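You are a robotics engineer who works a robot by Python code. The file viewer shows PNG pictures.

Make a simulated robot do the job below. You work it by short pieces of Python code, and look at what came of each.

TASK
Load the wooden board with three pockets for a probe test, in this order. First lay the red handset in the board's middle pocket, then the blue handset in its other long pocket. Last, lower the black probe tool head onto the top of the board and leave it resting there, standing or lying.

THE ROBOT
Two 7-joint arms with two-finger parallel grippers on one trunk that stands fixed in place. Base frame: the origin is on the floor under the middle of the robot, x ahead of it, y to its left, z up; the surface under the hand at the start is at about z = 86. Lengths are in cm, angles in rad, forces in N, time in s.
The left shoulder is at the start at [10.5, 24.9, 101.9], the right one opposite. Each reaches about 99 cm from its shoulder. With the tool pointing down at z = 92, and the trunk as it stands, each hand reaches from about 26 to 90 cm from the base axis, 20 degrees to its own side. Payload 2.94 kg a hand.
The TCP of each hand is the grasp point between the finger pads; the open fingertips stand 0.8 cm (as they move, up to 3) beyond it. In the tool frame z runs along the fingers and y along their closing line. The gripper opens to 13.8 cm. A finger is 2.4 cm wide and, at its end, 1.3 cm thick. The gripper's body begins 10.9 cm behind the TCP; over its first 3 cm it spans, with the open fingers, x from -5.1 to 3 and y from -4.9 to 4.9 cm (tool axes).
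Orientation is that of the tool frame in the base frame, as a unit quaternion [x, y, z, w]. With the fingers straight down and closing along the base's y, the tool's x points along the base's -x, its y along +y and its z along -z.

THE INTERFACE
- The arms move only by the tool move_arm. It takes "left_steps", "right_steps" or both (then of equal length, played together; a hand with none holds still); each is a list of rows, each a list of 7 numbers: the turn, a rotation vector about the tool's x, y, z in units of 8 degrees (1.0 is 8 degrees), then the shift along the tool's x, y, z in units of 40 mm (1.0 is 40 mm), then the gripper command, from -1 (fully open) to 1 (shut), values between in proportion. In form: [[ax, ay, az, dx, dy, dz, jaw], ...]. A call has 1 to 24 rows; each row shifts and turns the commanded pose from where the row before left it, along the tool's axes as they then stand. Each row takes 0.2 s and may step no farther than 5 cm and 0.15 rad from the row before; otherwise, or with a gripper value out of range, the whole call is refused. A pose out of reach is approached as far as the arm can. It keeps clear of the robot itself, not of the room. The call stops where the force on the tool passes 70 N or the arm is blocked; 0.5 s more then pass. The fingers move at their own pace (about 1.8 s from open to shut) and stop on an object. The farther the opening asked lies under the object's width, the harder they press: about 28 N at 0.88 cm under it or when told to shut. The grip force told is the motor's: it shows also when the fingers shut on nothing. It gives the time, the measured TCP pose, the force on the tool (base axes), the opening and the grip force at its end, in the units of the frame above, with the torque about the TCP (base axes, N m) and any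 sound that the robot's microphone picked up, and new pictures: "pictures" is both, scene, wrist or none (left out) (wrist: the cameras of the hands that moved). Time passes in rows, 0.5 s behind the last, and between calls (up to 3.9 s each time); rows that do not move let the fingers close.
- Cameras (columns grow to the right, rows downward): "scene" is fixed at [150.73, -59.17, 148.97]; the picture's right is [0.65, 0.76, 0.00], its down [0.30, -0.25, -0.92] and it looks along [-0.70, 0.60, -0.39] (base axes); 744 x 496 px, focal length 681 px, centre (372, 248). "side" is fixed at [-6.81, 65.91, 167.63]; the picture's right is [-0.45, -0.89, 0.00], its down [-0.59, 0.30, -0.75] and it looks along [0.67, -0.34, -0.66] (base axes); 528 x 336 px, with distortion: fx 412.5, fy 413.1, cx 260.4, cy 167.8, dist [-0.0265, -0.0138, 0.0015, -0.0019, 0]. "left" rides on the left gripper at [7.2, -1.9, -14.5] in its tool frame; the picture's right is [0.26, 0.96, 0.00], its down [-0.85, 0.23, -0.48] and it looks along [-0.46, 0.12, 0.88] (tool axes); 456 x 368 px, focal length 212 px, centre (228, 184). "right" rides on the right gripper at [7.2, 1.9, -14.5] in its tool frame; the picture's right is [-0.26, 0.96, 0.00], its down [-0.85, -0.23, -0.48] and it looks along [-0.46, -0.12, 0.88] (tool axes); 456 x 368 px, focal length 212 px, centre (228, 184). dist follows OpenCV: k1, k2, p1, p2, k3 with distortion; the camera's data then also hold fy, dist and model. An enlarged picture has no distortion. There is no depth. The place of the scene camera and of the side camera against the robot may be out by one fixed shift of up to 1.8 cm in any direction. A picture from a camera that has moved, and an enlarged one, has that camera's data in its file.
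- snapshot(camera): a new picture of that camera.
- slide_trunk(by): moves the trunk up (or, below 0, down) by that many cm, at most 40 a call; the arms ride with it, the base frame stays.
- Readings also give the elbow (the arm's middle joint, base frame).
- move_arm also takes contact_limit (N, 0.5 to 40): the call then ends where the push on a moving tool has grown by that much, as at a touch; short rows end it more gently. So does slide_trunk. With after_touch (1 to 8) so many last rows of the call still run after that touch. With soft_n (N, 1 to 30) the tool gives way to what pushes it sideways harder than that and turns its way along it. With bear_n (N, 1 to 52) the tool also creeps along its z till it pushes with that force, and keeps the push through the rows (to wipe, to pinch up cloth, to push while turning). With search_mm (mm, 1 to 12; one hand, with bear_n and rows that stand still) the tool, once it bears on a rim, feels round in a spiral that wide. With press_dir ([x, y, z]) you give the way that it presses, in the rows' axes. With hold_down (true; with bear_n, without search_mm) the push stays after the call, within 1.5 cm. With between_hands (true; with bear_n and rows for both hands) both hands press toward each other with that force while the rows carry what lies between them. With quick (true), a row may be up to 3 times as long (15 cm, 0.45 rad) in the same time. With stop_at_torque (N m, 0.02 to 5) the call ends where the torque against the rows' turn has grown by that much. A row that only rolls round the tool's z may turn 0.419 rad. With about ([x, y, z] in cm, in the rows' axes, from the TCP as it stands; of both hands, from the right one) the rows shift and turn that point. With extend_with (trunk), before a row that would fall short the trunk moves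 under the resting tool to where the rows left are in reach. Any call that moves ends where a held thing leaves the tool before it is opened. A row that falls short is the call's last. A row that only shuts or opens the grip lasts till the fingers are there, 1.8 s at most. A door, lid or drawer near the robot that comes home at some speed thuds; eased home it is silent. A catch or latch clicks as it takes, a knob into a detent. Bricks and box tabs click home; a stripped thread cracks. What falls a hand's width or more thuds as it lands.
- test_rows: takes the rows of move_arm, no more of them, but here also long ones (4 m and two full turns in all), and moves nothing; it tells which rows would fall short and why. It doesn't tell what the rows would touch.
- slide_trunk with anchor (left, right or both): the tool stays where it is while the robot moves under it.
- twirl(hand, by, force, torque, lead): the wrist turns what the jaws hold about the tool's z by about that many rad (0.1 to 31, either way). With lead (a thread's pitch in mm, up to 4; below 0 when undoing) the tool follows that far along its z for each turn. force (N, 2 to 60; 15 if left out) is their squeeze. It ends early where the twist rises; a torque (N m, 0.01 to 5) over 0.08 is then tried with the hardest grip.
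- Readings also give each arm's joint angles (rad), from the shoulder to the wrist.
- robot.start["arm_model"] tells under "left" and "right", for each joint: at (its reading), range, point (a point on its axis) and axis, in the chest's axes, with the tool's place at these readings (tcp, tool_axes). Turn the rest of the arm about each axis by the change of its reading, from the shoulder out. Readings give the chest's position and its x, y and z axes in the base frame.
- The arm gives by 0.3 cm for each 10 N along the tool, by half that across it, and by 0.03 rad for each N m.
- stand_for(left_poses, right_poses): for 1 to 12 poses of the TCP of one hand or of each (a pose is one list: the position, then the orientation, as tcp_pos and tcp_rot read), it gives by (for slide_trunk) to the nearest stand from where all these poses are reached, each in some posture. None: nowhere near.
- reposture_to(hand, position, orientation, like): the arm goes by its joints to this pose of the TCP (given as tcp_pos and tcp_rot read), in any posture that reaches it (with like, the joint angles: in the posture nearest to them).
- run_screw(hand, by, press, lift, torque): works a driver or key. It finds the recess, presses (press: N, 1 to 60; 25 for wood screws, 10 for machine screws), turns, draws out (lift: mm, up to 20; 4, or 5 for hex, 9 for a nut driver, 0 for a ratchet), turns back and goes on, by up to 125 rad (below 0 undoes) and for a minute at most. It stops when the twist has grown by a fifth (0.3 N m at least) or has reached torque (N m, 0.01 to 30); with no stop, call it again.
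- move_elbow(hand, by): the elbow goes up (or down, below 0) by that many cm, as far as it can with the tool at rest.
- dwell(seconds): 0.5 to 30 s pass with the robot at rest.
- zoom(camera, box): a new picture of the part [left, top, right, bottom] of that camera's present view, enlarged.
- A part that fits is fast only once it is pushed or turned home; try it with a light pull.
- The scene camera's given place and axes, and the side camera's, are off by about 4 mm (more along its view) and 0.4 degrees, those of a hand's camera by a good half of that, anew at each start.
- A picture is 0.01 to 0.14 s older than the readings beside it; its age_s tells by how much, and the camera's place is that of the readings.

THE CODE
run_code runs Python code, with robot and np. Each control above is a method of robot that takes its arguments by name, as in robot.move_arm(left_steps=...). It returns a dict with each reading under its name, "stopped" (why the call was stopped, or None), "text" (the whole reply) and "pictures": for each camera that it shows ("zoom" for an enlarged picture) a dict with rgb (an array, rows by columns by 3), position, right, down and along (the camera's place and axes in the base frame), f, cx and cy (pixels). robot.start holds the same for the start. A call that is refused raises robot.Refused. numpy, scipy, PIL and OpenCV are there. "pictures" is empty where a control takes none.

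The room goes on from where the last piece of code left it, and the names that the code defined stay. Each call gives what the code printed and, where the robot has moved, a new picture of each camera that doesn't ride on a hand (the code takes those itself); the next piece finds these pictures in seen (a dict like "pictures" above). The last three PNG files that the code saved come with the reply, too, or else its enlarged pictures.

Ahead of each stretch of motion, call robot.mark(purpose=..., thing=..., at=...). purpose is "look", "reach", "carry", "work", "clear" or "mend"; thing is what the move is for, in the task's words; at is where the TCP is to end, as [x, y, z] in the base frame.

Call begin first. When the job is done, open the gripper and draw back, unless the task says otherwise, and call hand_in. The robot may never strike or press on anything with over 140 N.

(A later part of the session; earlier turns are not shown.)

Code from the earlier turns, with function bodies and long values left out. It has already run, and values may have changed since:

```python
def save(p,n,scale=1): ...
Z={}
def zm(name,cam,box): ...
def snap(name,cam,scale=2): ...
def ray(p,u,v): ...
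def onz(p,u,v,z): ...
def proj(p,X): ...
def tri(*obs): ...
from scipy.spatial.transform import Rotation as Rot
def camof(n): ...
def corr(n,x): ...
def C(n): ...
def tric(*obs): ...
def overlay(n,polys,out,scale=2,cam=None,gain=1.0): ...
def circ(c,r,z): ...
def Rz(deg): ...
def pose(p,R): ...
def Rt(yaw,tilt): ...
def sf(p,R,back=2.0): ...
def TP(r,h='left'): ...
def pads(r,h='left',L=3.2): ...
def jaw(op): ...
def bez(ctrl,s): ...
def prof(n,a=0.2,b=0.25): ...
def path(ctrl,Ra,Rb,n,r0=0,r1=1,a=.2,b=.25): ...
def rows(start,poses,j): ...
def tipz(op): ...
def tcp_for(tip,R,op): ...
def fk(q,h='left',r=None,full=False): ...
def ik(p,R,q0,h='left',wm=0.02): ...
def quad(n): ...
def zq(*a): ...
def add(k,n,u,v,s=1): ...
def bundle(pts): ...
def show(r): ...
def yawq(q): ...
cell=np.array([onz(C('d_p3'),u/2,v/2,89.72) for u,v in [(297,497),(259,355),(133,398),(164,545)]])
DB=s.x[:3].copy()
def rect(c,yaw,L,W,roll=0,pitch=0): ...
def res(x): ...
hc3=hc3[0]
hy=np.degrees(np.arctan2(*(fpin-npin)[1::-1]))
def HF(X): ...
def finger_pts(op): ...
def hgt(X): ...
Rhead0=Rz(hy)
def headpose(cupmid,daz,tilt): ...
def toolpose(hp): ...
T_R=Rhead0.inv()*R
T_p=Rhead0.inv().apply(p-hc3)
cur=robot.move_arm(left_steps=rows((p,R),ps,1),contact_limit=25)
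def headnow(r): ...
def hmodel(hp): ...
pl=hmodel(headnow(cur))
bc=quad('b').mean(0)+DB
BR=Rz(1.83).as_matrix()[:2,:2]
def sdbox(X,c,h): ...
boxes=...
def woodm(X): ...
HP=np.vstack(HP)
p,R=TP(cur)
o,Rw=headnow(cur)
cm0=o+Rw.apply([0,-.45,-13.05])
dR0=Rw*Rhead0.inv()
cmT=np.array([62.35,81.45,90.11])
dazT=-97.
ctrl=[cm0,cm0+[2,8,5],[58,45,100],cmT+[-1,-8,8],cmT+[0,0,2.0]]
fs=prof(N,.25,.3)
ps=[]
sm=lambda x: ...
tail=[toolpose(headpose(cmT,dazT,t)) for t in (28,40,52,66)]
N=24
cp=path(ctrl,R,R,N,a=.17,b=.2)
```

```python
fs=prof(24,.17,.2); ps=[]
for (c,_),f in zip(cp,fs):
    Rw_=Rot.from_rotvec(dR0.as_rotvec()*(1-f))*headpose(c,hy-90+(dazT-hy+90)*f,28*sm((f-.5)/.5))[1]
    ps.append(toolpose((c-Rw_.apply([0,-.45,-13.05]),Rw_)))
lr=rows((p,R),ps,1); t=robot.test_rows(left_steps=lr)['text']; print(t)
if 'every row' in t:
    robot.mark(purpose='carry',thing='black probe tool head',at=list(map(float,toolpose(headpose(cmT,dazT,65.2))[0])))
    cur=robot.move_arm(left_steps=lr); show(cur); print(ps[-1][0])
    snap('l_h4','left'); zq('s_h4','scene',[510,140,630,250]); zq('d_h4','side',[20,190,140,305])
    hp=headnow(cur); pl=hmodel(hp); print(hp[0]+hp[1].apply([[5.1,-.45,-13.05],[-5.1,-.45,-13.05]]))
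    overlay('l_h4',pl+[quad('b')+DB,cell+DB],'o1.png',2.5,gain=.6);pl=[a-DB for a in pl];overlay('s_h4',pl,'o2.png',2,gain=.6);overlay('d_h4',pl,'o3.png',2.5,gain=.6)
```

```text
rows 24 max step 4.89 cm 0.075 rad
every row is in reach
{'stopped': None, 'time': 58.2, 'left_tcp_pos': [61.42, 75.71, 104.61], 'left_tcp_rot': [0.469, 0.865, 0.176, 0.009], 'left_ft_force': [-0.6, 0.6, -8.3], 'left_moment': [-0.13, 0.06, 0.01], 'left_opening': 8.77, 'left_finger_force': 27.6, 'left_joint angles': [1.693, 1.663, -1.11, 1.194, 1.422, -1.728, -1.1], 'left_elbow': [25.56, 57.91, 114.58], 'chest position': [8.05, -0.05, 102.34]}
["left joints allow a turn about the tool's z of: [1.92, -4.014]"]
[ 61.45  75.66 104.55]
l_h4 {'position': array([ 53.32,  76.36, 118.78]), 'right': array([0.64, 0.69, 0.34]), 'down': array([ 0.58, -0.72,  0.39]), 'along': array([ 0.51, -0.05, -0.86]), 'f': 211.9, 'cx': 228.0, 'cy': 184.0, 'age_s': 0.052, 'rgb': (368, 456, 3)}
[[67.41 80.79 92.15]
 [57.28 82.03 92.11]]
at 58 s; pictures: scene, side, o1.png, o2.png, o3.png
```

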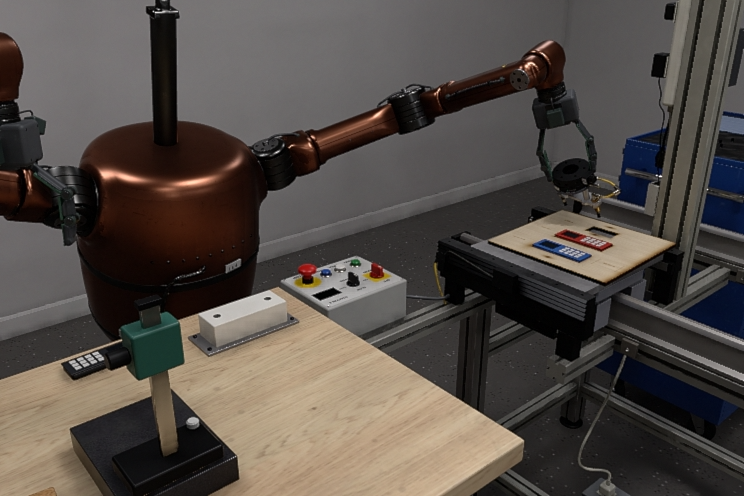

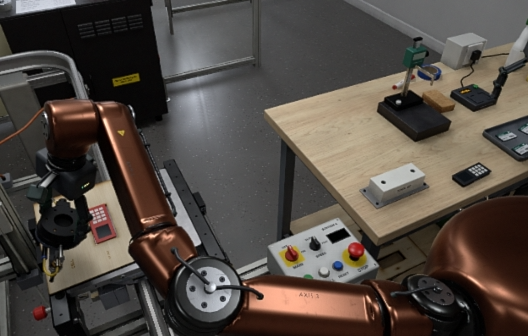

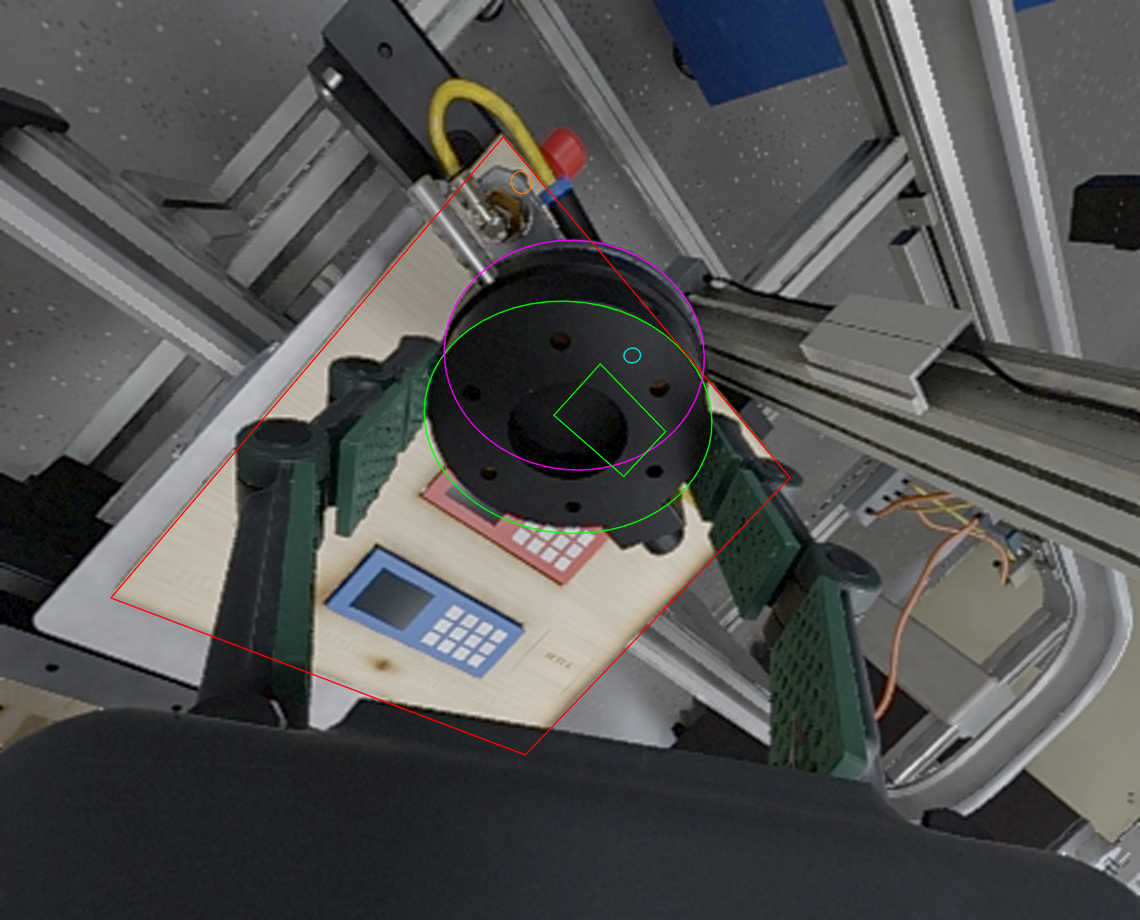

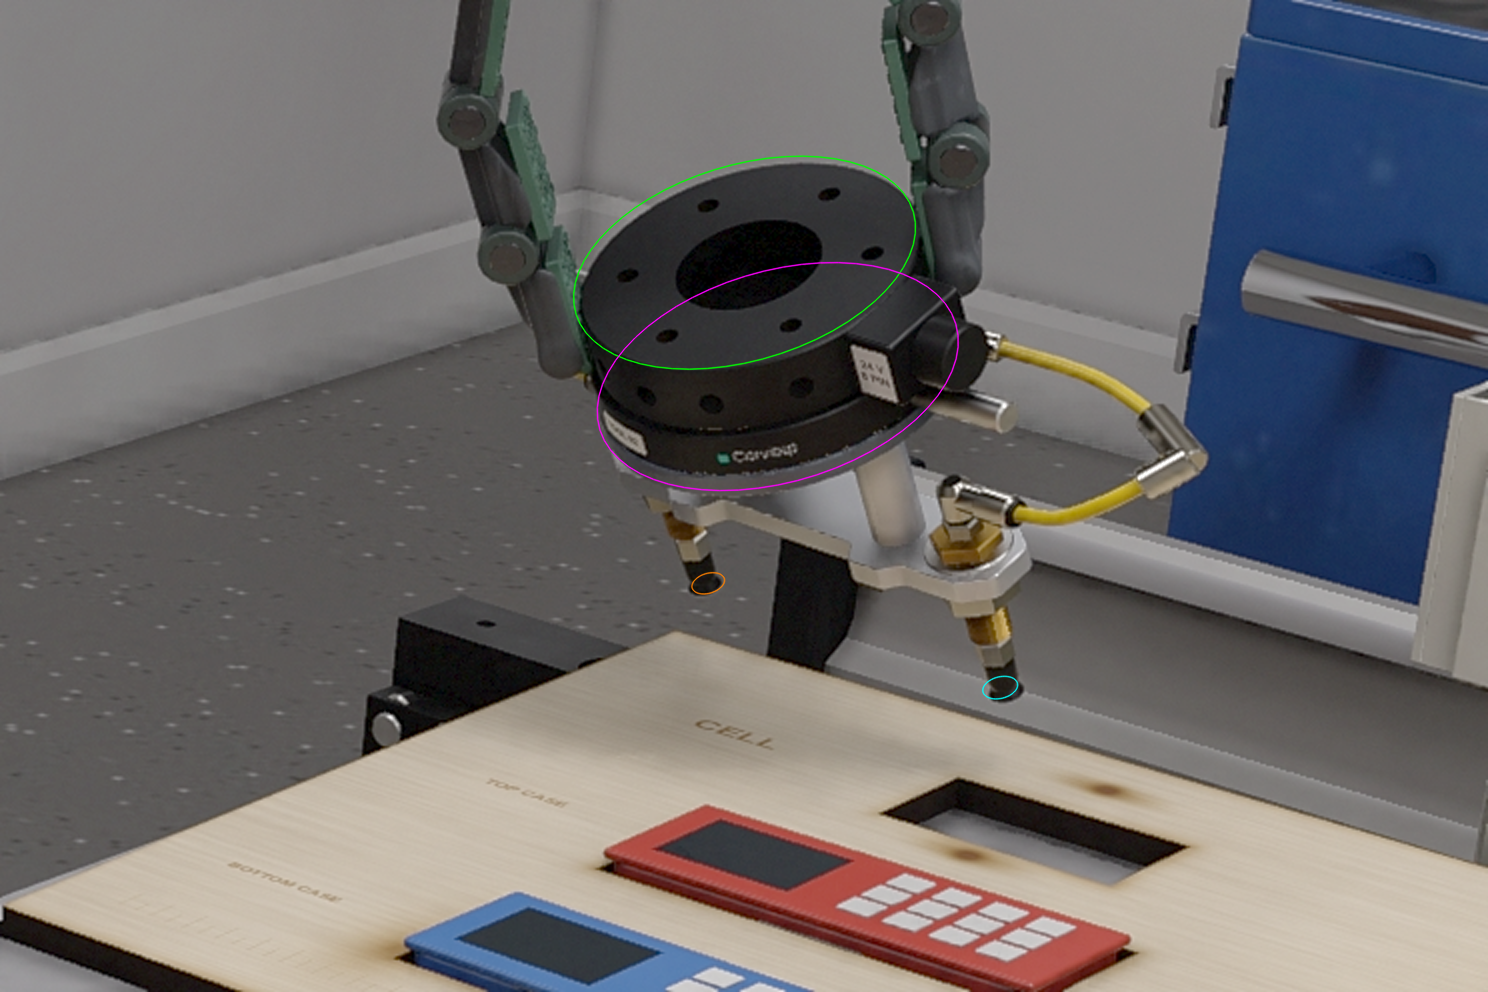

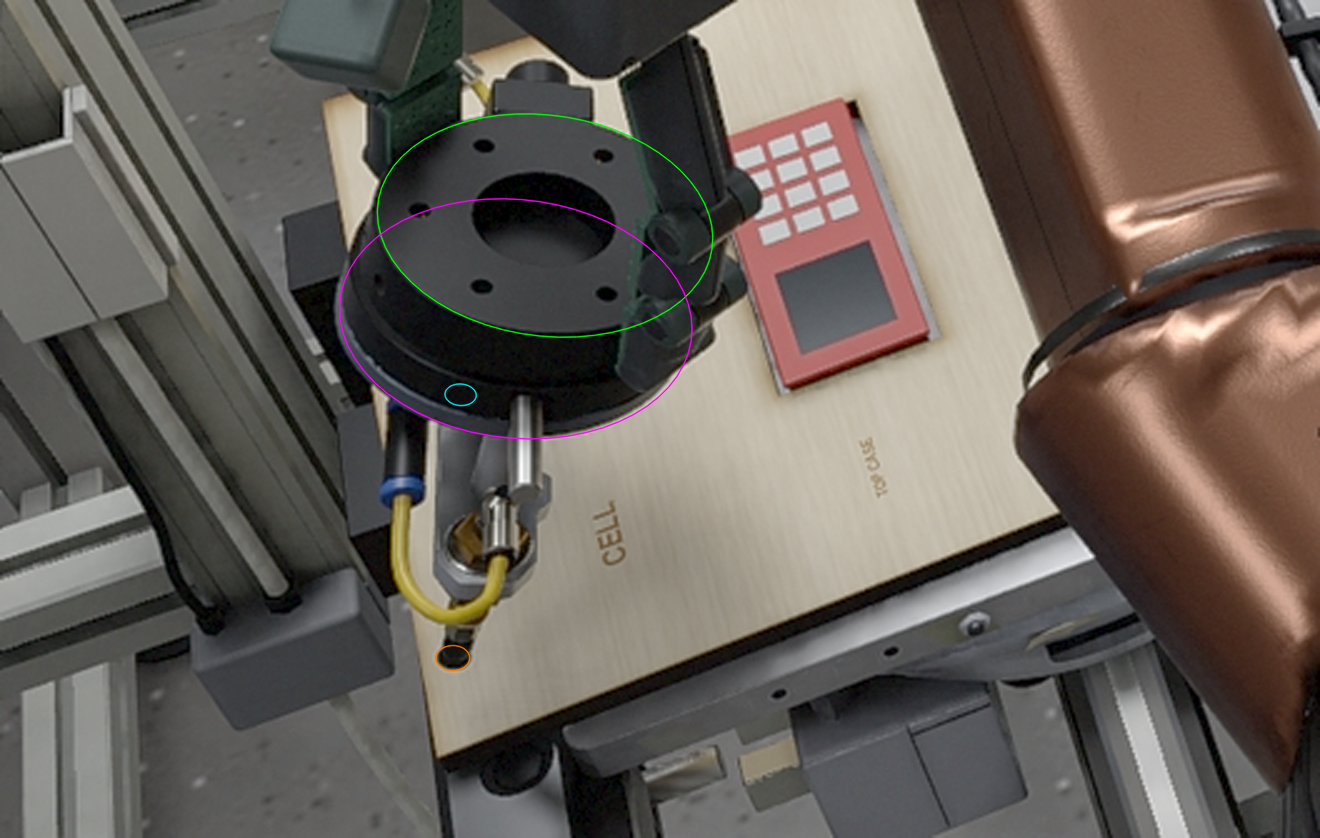

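```python
p,R=TP(cur); cmT=np.array([62.3,81.62,90.11]); dazT=-95.5
ps=[toolpose(headpose(cmT+[0,0,z],dazT,t)) for z,t in [(1.6,29),(1.2,30),(.85,31),(.55,32),(.35,32),(.2,32),(.08,32),(-.04,32),(-.16,32),(-.28,32),(-.4,32)]]
cur=robot.move_arm(left_steps=rows((p,R),ps,1),contact_limit=3); show(cur)
def hk(r):
    hp=headnow(r); print('cups, rim:',(hp[0]+hp[1].apply([[5.1,-.45,-13.05],[-5.1,-.45,-13.05],[0,-4.7,-3.85]])).round(2).tolist(),hp[1].as_euler('xyz',degrees=True))
hk(cur); zq('s_h5','scene',[520,160,640,250]); zq('d_h5','side',[20,200,140,305]); save(Z['d_h5'],'d_h5.png',2)
```

```text
rows 11 max step 0.59 cm 0.036 rad
{'stopped': "stopped in row 10 (left hand): the force on the tool changed by as much as was asked; the commanded pose now lies on the row's line, as far along as the tool got", 'time': 60.7, 'left_tcp_pos': [61.46, 74.74, 102.18], 'left_tcp_rot': [0.458, 0.863, 0.212, -0.01], 'left_ft_force': [0.9, -0.8, -7.3], 'left_moment': [-0.14, 0.07, -0.03], 'left_opening': 8.77, 'left_finger_force': 27.0, 'left_joint angles': [1.614, 1.716, -1.127, 1.37, 1.389, -1.655, -0.963], 'left_elbow': [23.5, 58.63, 114.19], 'chest position': [8.05, -0.07, 102.34]}
["left joints allow a turn about the tool's z of: [1.92, -3.84]", "stopped in row 10 (left hand): the force on the tool changed by as much as was asked; the commanded pose now lies on the row's line, as far along as the tool got"]
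cups, rim: [[67.37, 80.95, 90.2], [57.22, 81.95, 90.21], [61.47, 72.99, 95.73]] [32.22  0.04 -5.59]
at 61 s; pictures: scene, side, s_h5.png, d_h5.png
```

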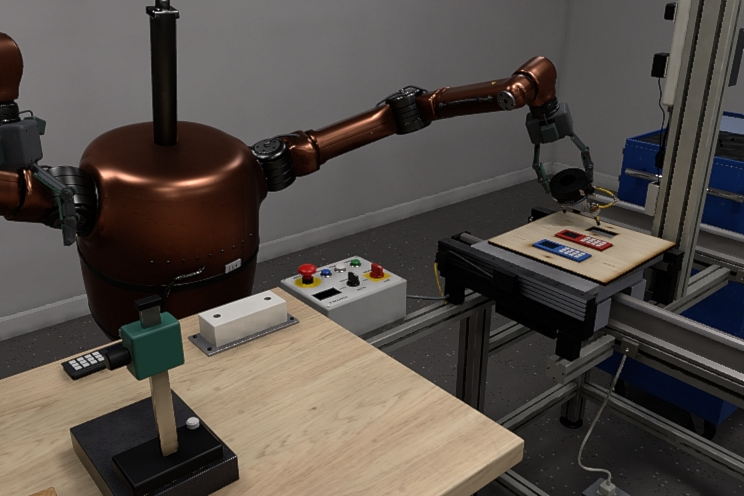

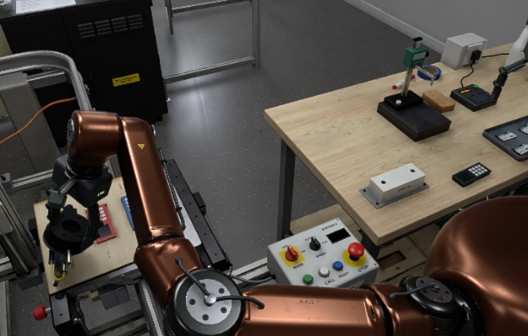

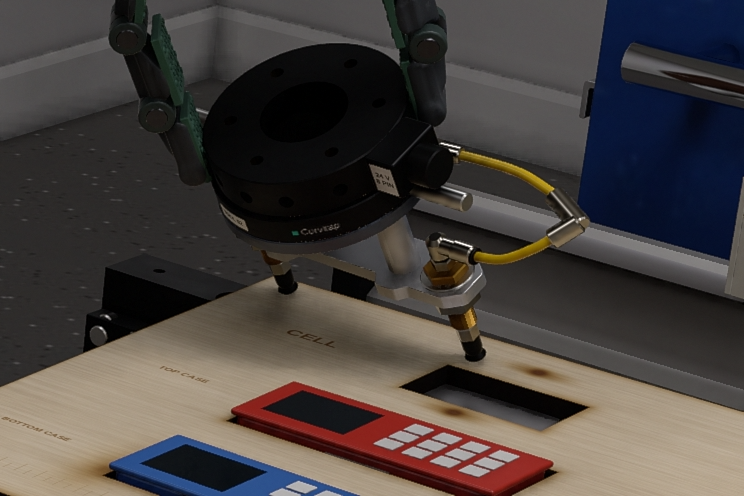

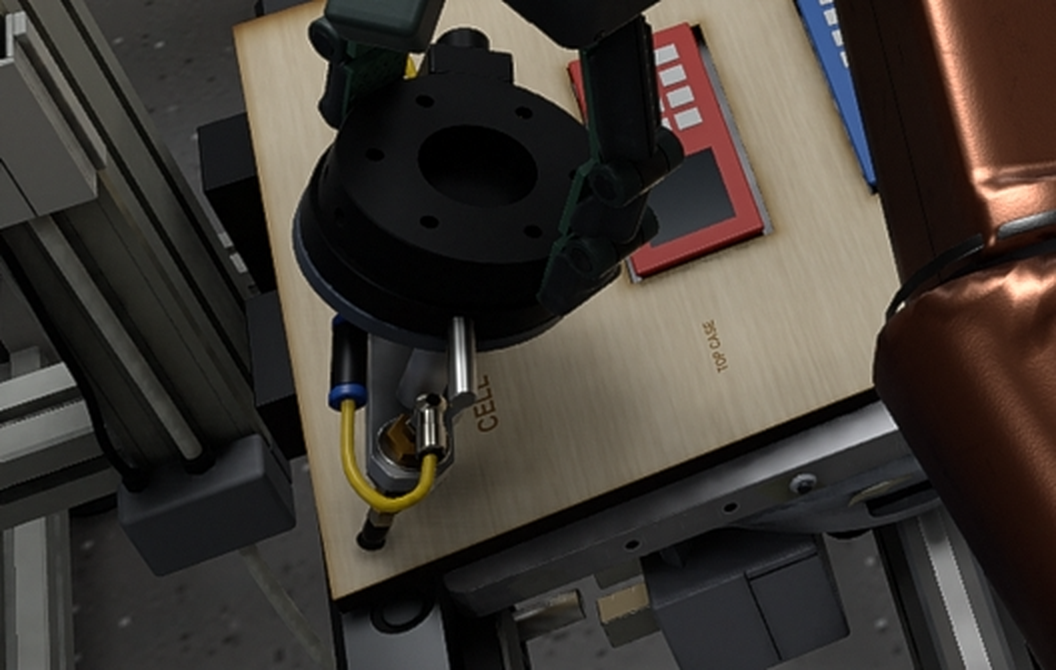

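```python
p,R=TP(cur); o,Rw=headnow(cur); cm=o+Rw.apply([0,-.45,-13.05]); ua=Rw.apply([1,0,0]); ua[2]=0; ua/=np.linalg.norm(ua); t0=Rw.as_euler('xyz',degrees=True)[0]
def piv(t):
    Q=Rot.from_rotvec(ua*np.radians(t-t0)); return cm+Q.apply(p-cm),Q*R
ps=[piv(t) for t in (34,37,40,43,46,49,52,55,57.5,60,61.7,63,63.9,64.6,65.2,65.8,66.4,67)]
lr=rows((p,R),ps,1); t=robot.test_rows(left_steps=lr)['text']; print(t)
if 'every row' in t:
    cur=robot.move_arm(left_steps=lr,contact_limit=7); show(cur); hk(cur)
    zq('s_h6','scene',[510,170,620,255]); zq('d_h6','side',[25,205,145,305]); save(Z['d_h6'],'d_h6.png',2); snap('l_h6','left'); overlay('s_h6',[],'s_h6.png',2,gain=.6)
```

```text
rows 18 max step 0.72 cm 0.052 rad
every row is in reach
{'stopped': "stopped in row 18 (left hand): the force on the tool changed by as much as was asked; the commanded pose now lies on the row's line, as far along as the tool got", 'time': 65.8, 'left_tcp_pos': [60.94, 69.34, 96.52], 'left_tcp_rot': [0.427, 0.763, 0.47, -0.119], 'left_ft_force': [0.9, -0.2, -2.6], 'left_moment': [0.01, 0.13, -0.03], 'left_opening': 8.77, 'left_finger_force': 26.7, 'left_joint angles': [1.384, 1.77, -1.267, 1.967, 0.784, -1.667, -0.431], 'left_elbow': [21.38, 59.87, 112.02], 'chest position': [8.05, 0.03, 102.35]}
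["left joints allow a turn about the tool's z of: [2.618, -3.491]", "stopped in row 18 (left hand): the force on the tool changed by as much as was asked; the commanded pose now lies on the row's line, as far along as the tool got"]
cups, rim: [[67.38, 81.12, 90.47], [57.23, 82.09, 90.45], [61.34, 71.52, 90.21]] [66.62 -0.12 -5.43]
l_h6 {'position': array([ 51.91,  60.78, 107.28]), 'right': array([0.58, 0.33, 0.75]), 'down': array([ 0.59, -0.8 , -0.1 ]), 'along': array([ 0.57,  0.5 , -0.66]), 'f': 211.9, 'cx': 228.0, 'cy': 184.0, 'age_s': 0.042, 'rgb': (368, 456, 3)}
at 66 s; pictures: scene, side, d_h6.png, l_h6.png, s_h6.png
```

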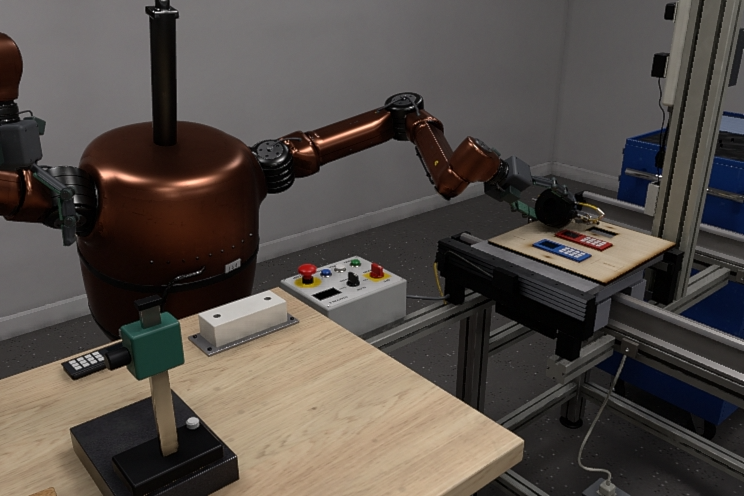

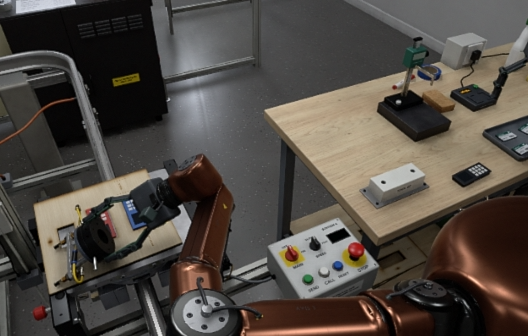

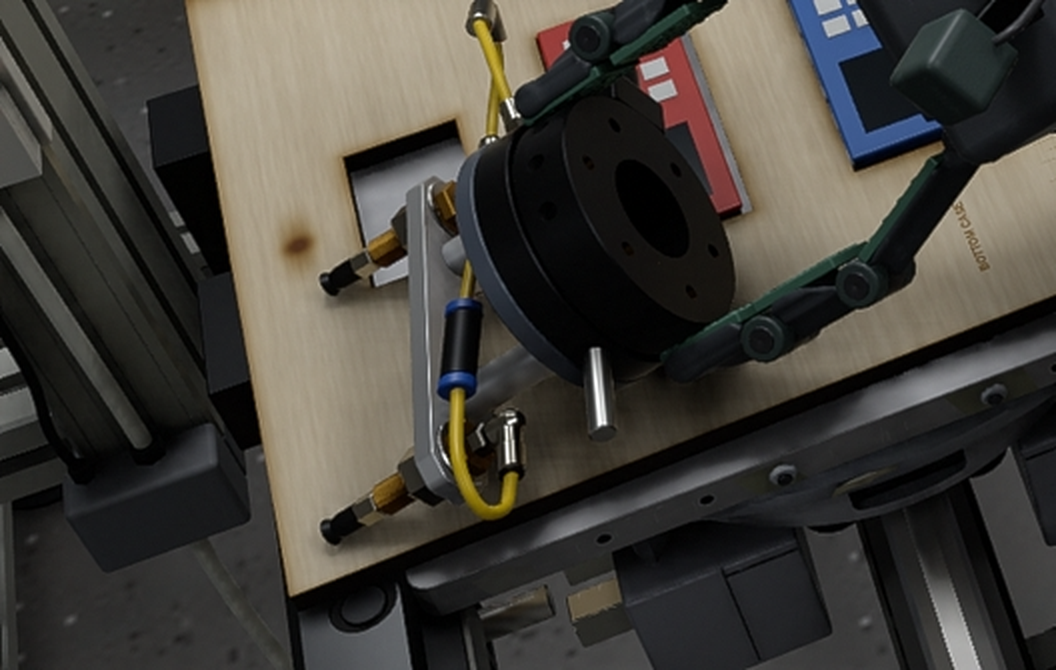

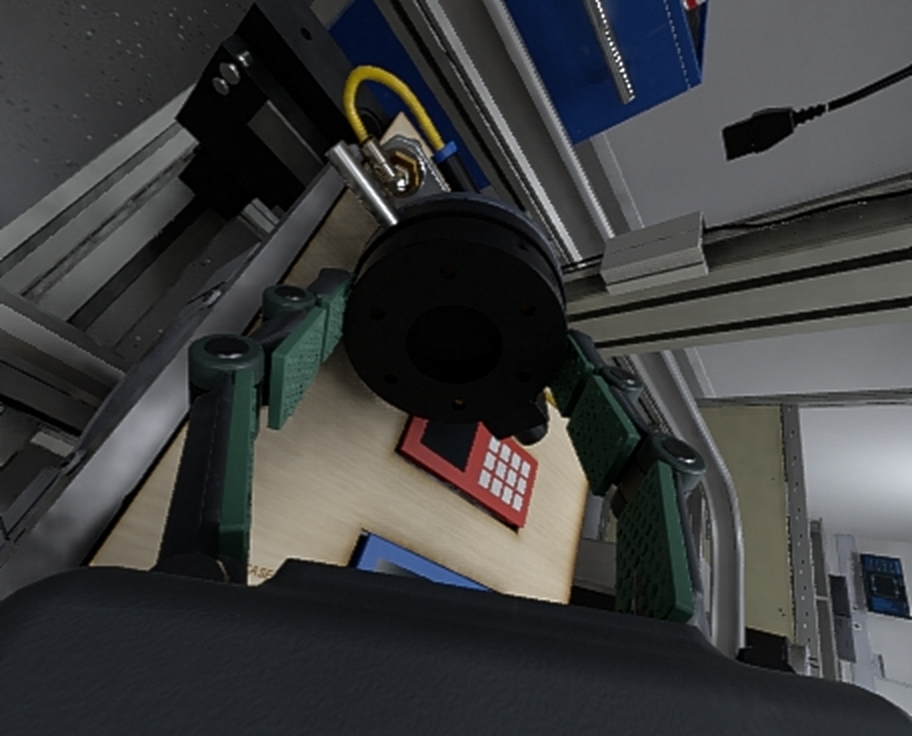

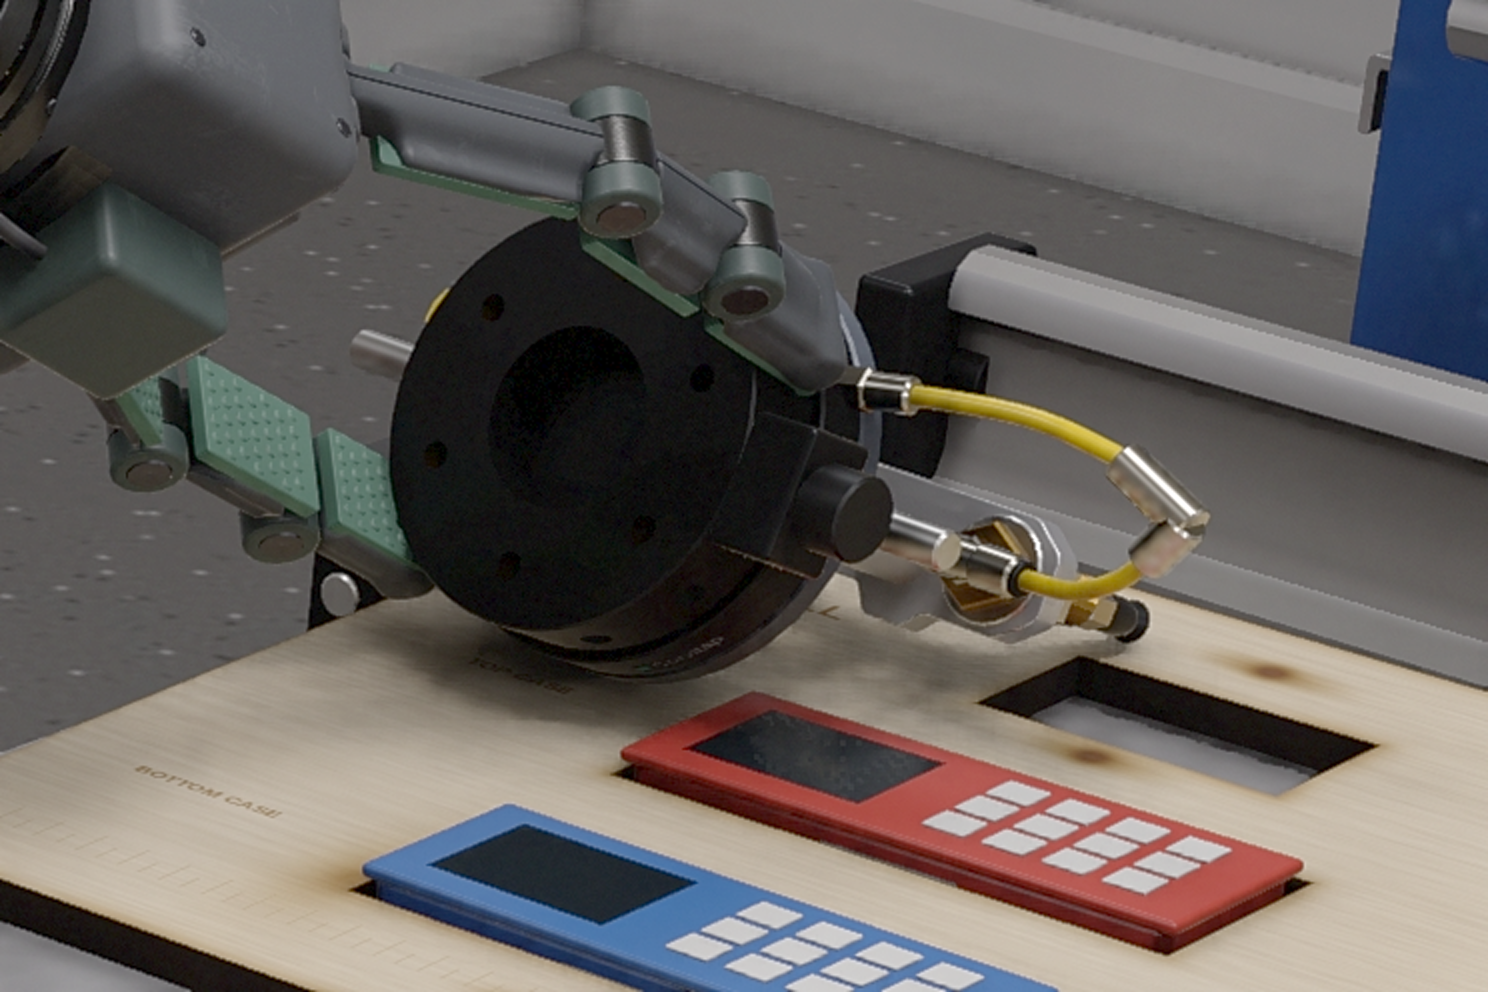

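```python
p,R=TP(cur); zt=R.as_matrix()[:,2]; end=p-12*zt+[0,0,7]
robot.mark(purpose='clear',thing='black probe tool head',at=list(map(float,end)))
cur=robot.move_arm(left_steps=[[0,0,0,0,0,0,jaw(10.1)]]); show(cur)
zq('s_h7','scene',[510,170,620,255]); zq('d_h7','side',[25,205,145,305]); save(Z['d_h7'],'d_h7.png',2); snap('l_h7','left'); overlay('s_h7',[],'s_h7.png',2,gain=.6)
```

```text
{'stopped': None, 'time': 67.0, 'left_tcp_pos': [60.78, 69.38, 96.45], 'left_tcp_rot': [0.427, 0.763, 0.47, -0.119], 'left_ft_force': [0.3, 0.1, 0.1], 'left_moment': [0.03, -0.02, 0.03], 'left_opening': 10.14, 'left_finger_force': 0.0, 'left_joint angles': [1.382, 1.77, -1.267, 1.965, 0.784, -1.665, -0.431], 'left_elbow': [21.38, 59.87, 112.02], 'chest position': [8.02, 0.01, 102.36]}
["left joints allow a turn about the tool's z of: [2.618, -3.491]"]
l_h7 {'position': array([ 51.93,  60.88, 107.14]), 'right': array([0.58, 0.33, 0.75]), 'down': array([ 0.59, -0.8 , -0.1 ]), 'along': array([ 0.57,  0.5 , -0.66]), 'f': 211.9, 'cx': 228.0, 'cy': 184.0, 'age_s': 0.037, 'rgb': (368, 456, 3)}
at 67 s; pictures: scene, side, d_h7.png, l_h7.png, s_h7.png
```

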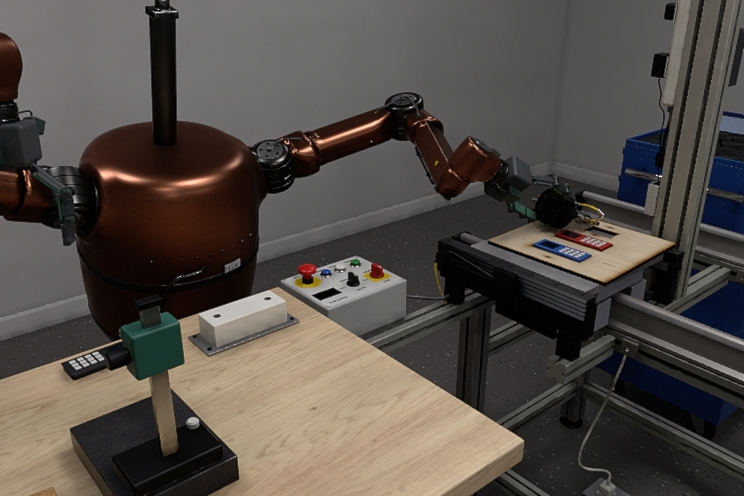

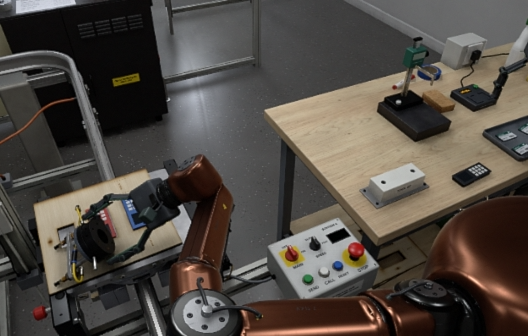

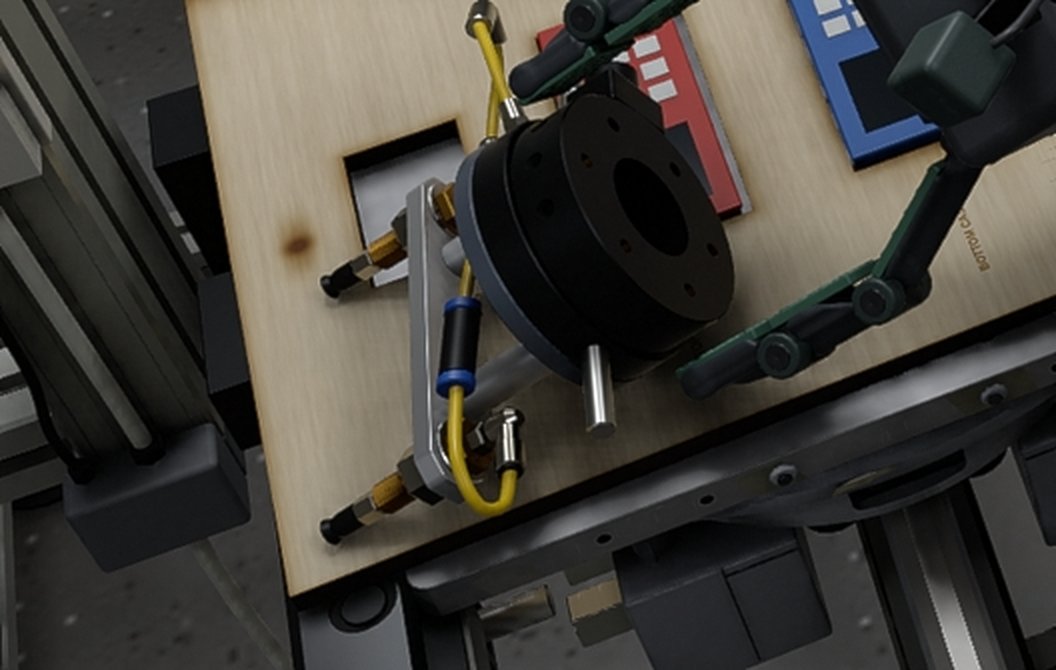

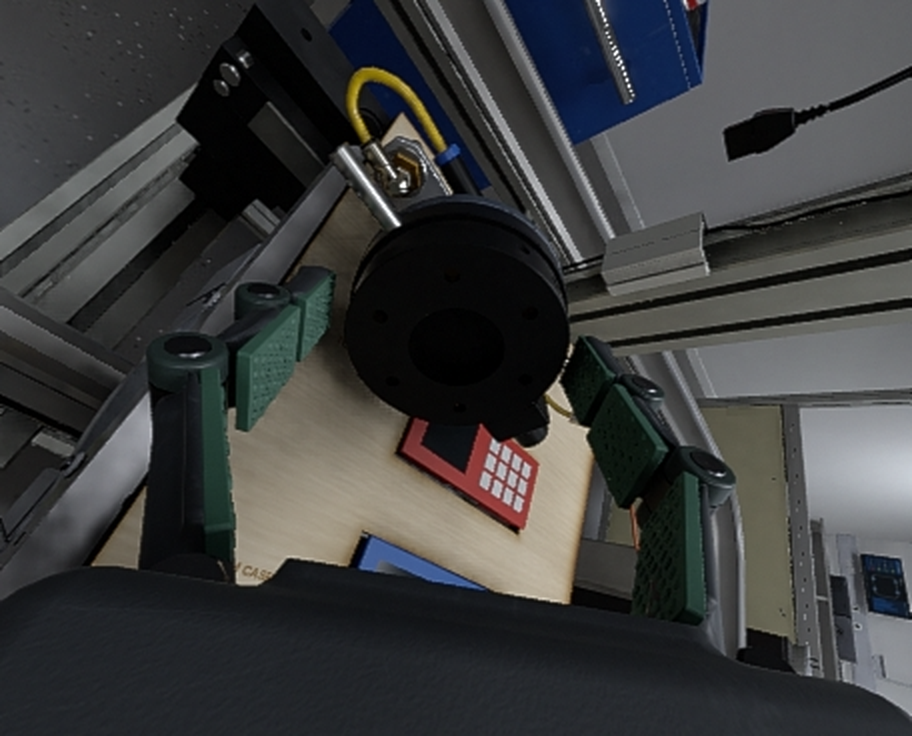

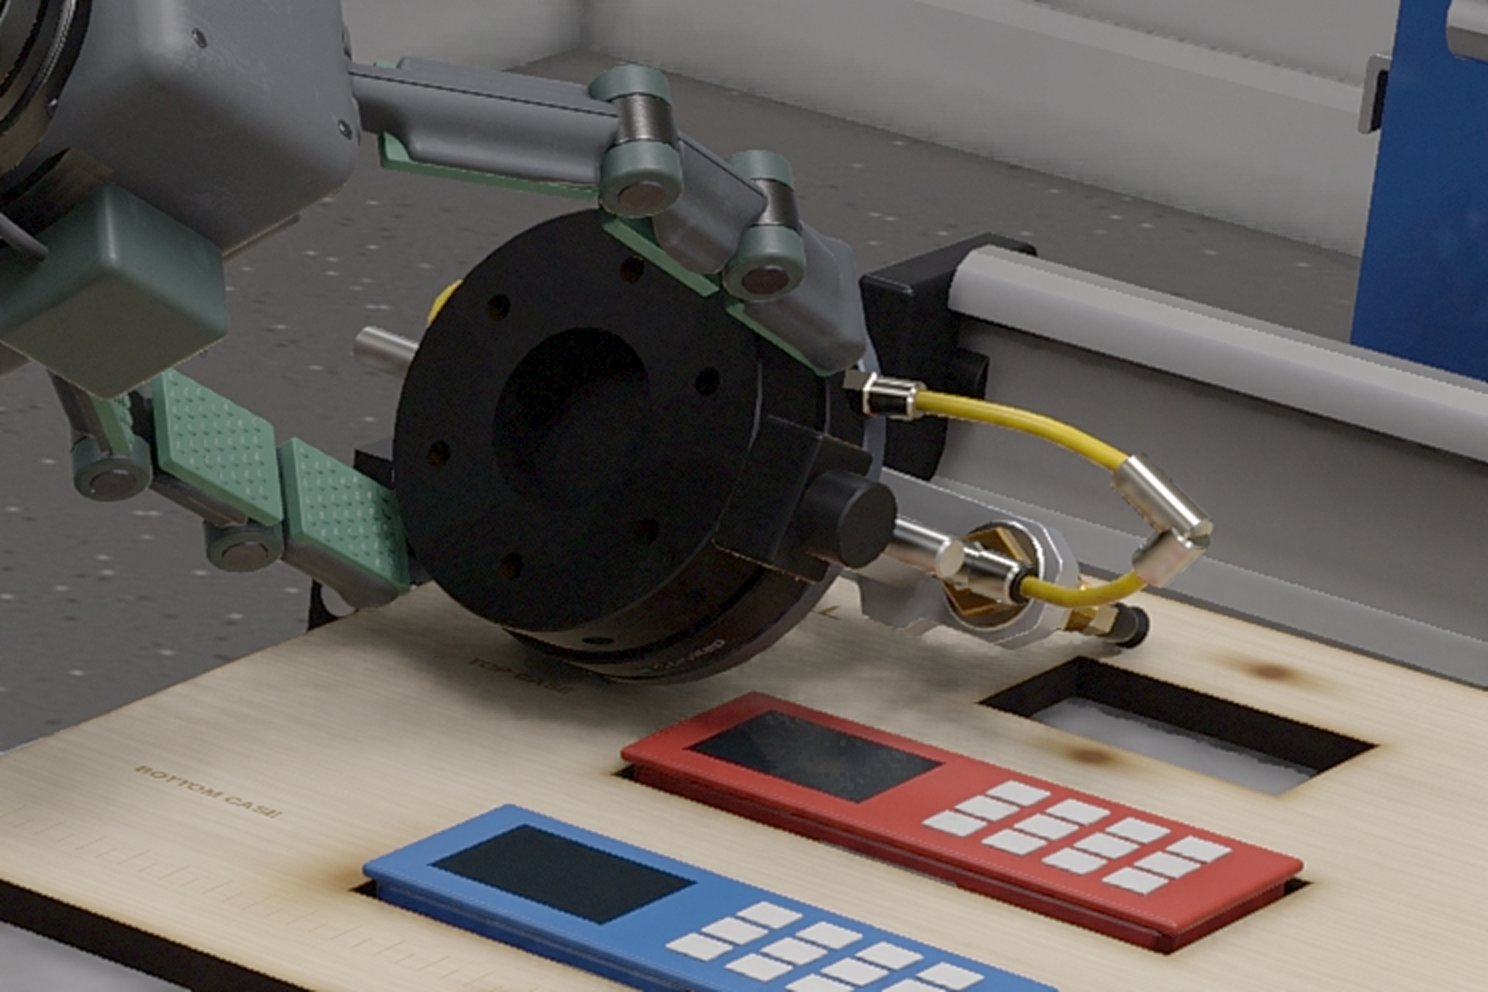

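```python
p,R=TP(cur)
ps=path([p,p-7*zt,p-11*zt,end],R,R,12,a=.35,b=.3)
lr=rows((p,R),ps,[jaw(10.1)]*3+list(np.linspace(jaw(10.7),-1,6))+[-1]*3); t=robot.test_rows(left_steps=lr)['text']; print(t)
if 'every row' in t:
    cur=robot.move_arm(left_steps=lr); show(cur)
    zq('s_h8','scene',[510,170,620,255]); zq('d_h8','side',[25,205,145,305]); save(Z['d_h8'],'d_h8.png',2); snap('l_h8','left'); overlay('s_h8',[],'s_h8.png',2,gain=.6)
```

```text
rows 12 max step 2.18 cm 0.000 rad
every row is in reach
{'stopped': None, 'time': 69.9, 'left_tcp_pos': [58.55, 59.72, 109.74], 'left_tcp_rot': [0.427, 0.763, 0.47, -0.121], 'left_ft_force': [-0.5, 0.0, -0.6], 'left_moment': [0.0, 0.0, 0.03], 'left_opening': 13.81, 'left_finger_force': 0.0, 'left_joint angles': [1.948, 1.717, -1.466, 2.084, 0.984, -2.011, -0.48], 'left_elbow': [23.41, 57.74, 116.5], 'chest position': [8.03, 0.01, 102.35]}
["left joints allow a turn about the tool's z of: [2.443, -3.491]"]
l_h8 {'position': array([ 49.57,  51.14, 120.48]), 'right': array([0.58, 0.33, 0.75]), 'down': array([ 0.59, -0.8 , -0.1 ]), 'along': array([ 0.57,  0.5 , -0.66]), 'f': 211.9, 'cx': 228.0, 'cy': 184.0, 'age_s': 0.039, 'rgb': (368, 456, 3)}
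at 70 s; pictures: scene, side, d_h8.png, l_h8.png, s_h8.png
```

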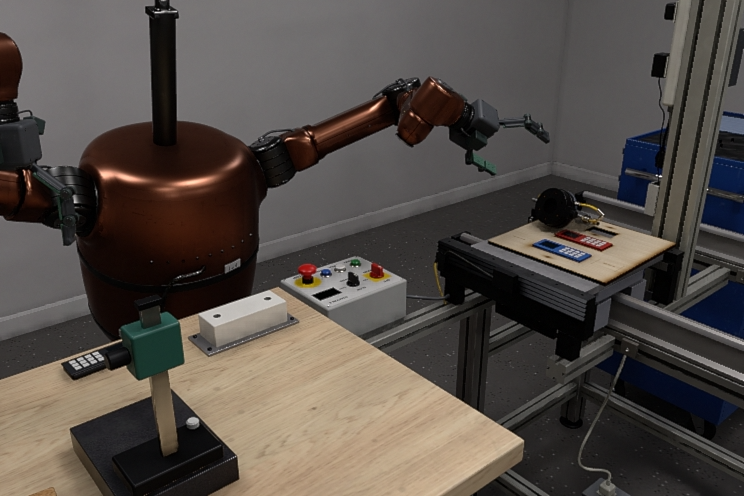

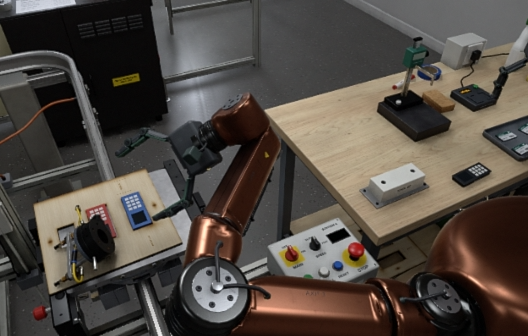

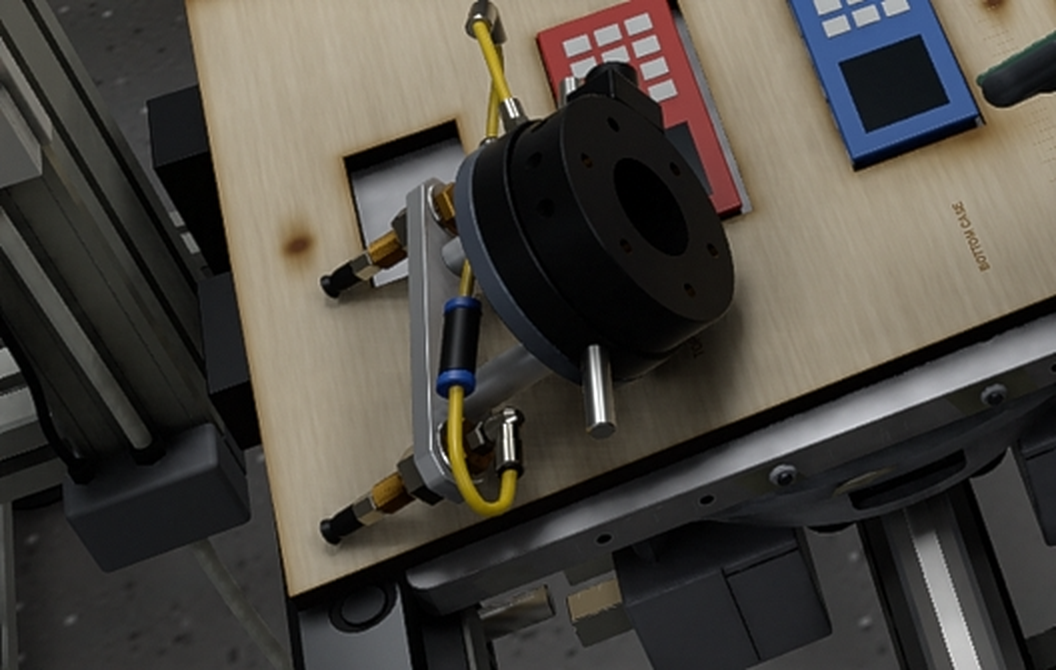

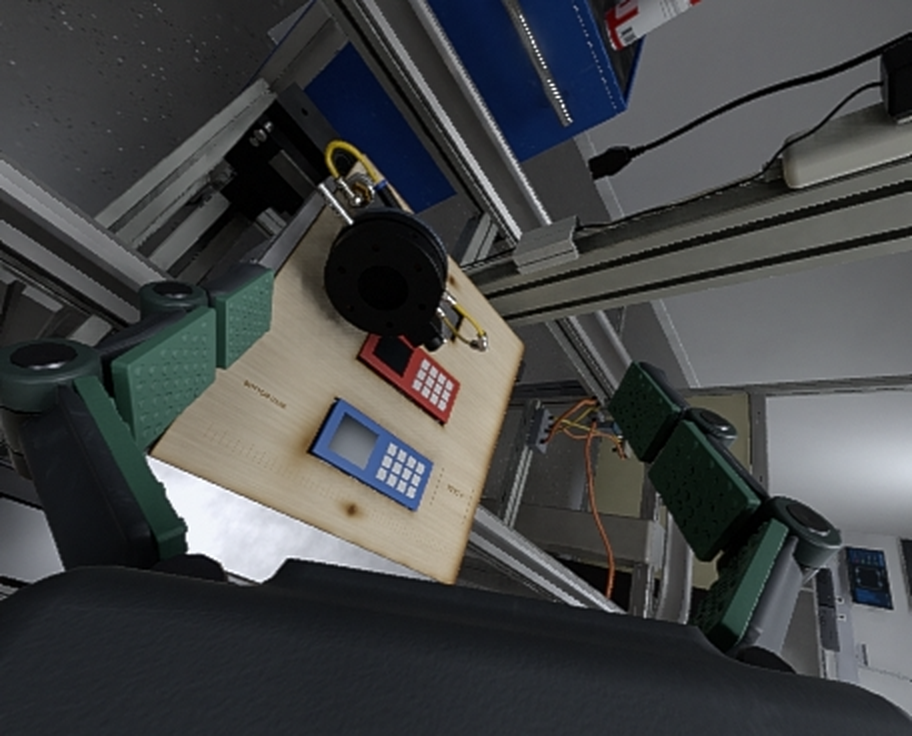

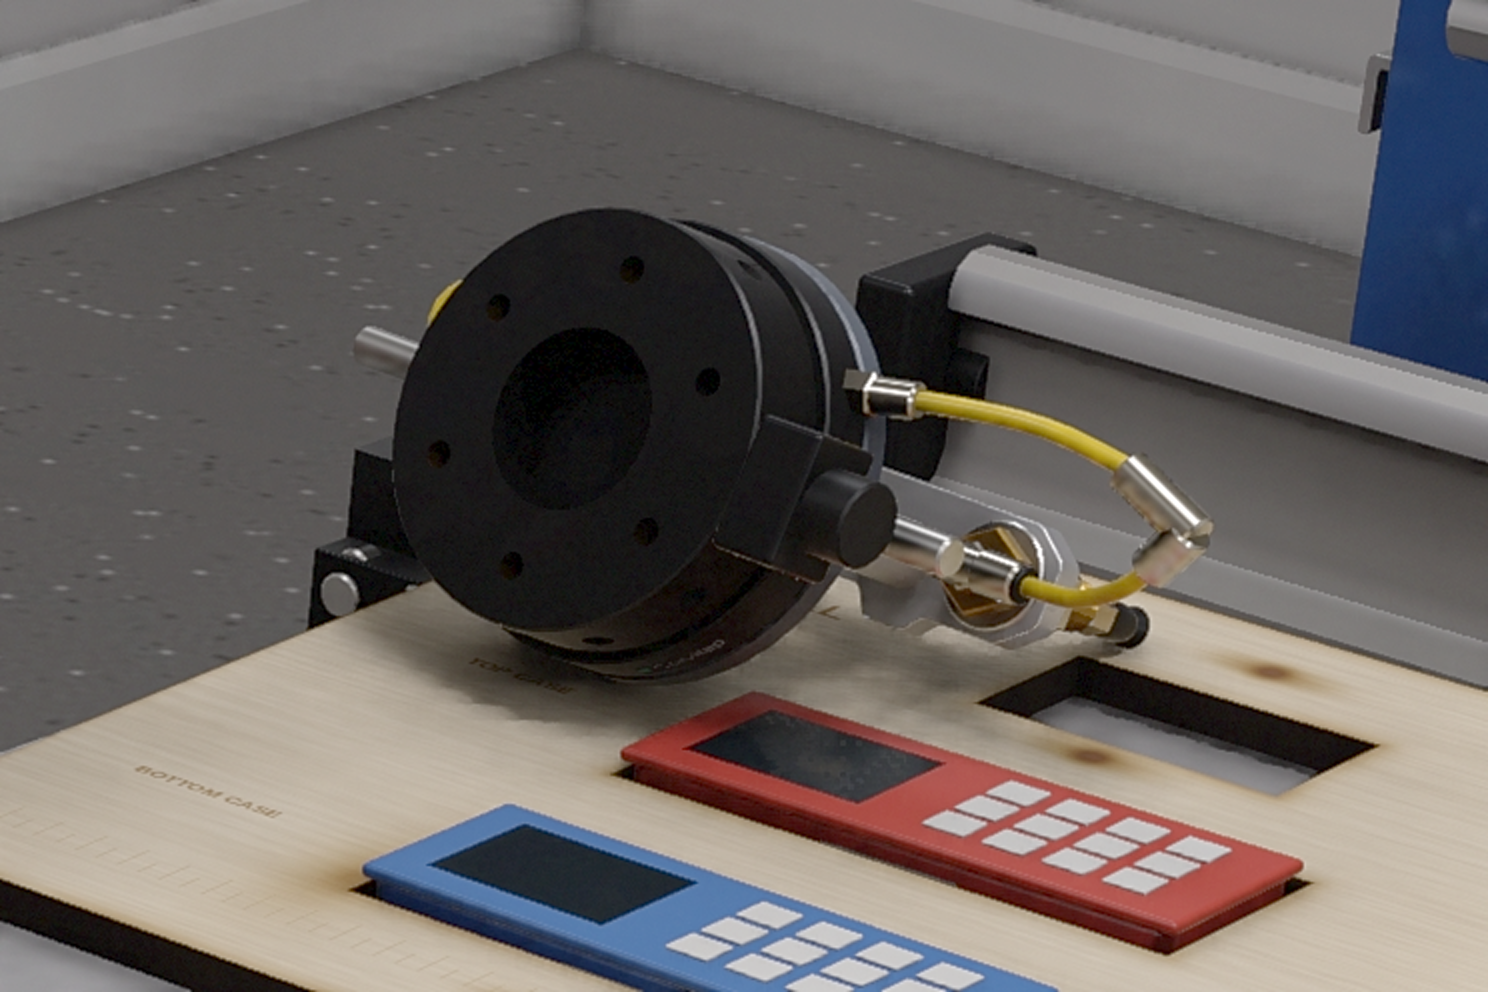

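Request:
hand_in()

```text
Handed in.
```

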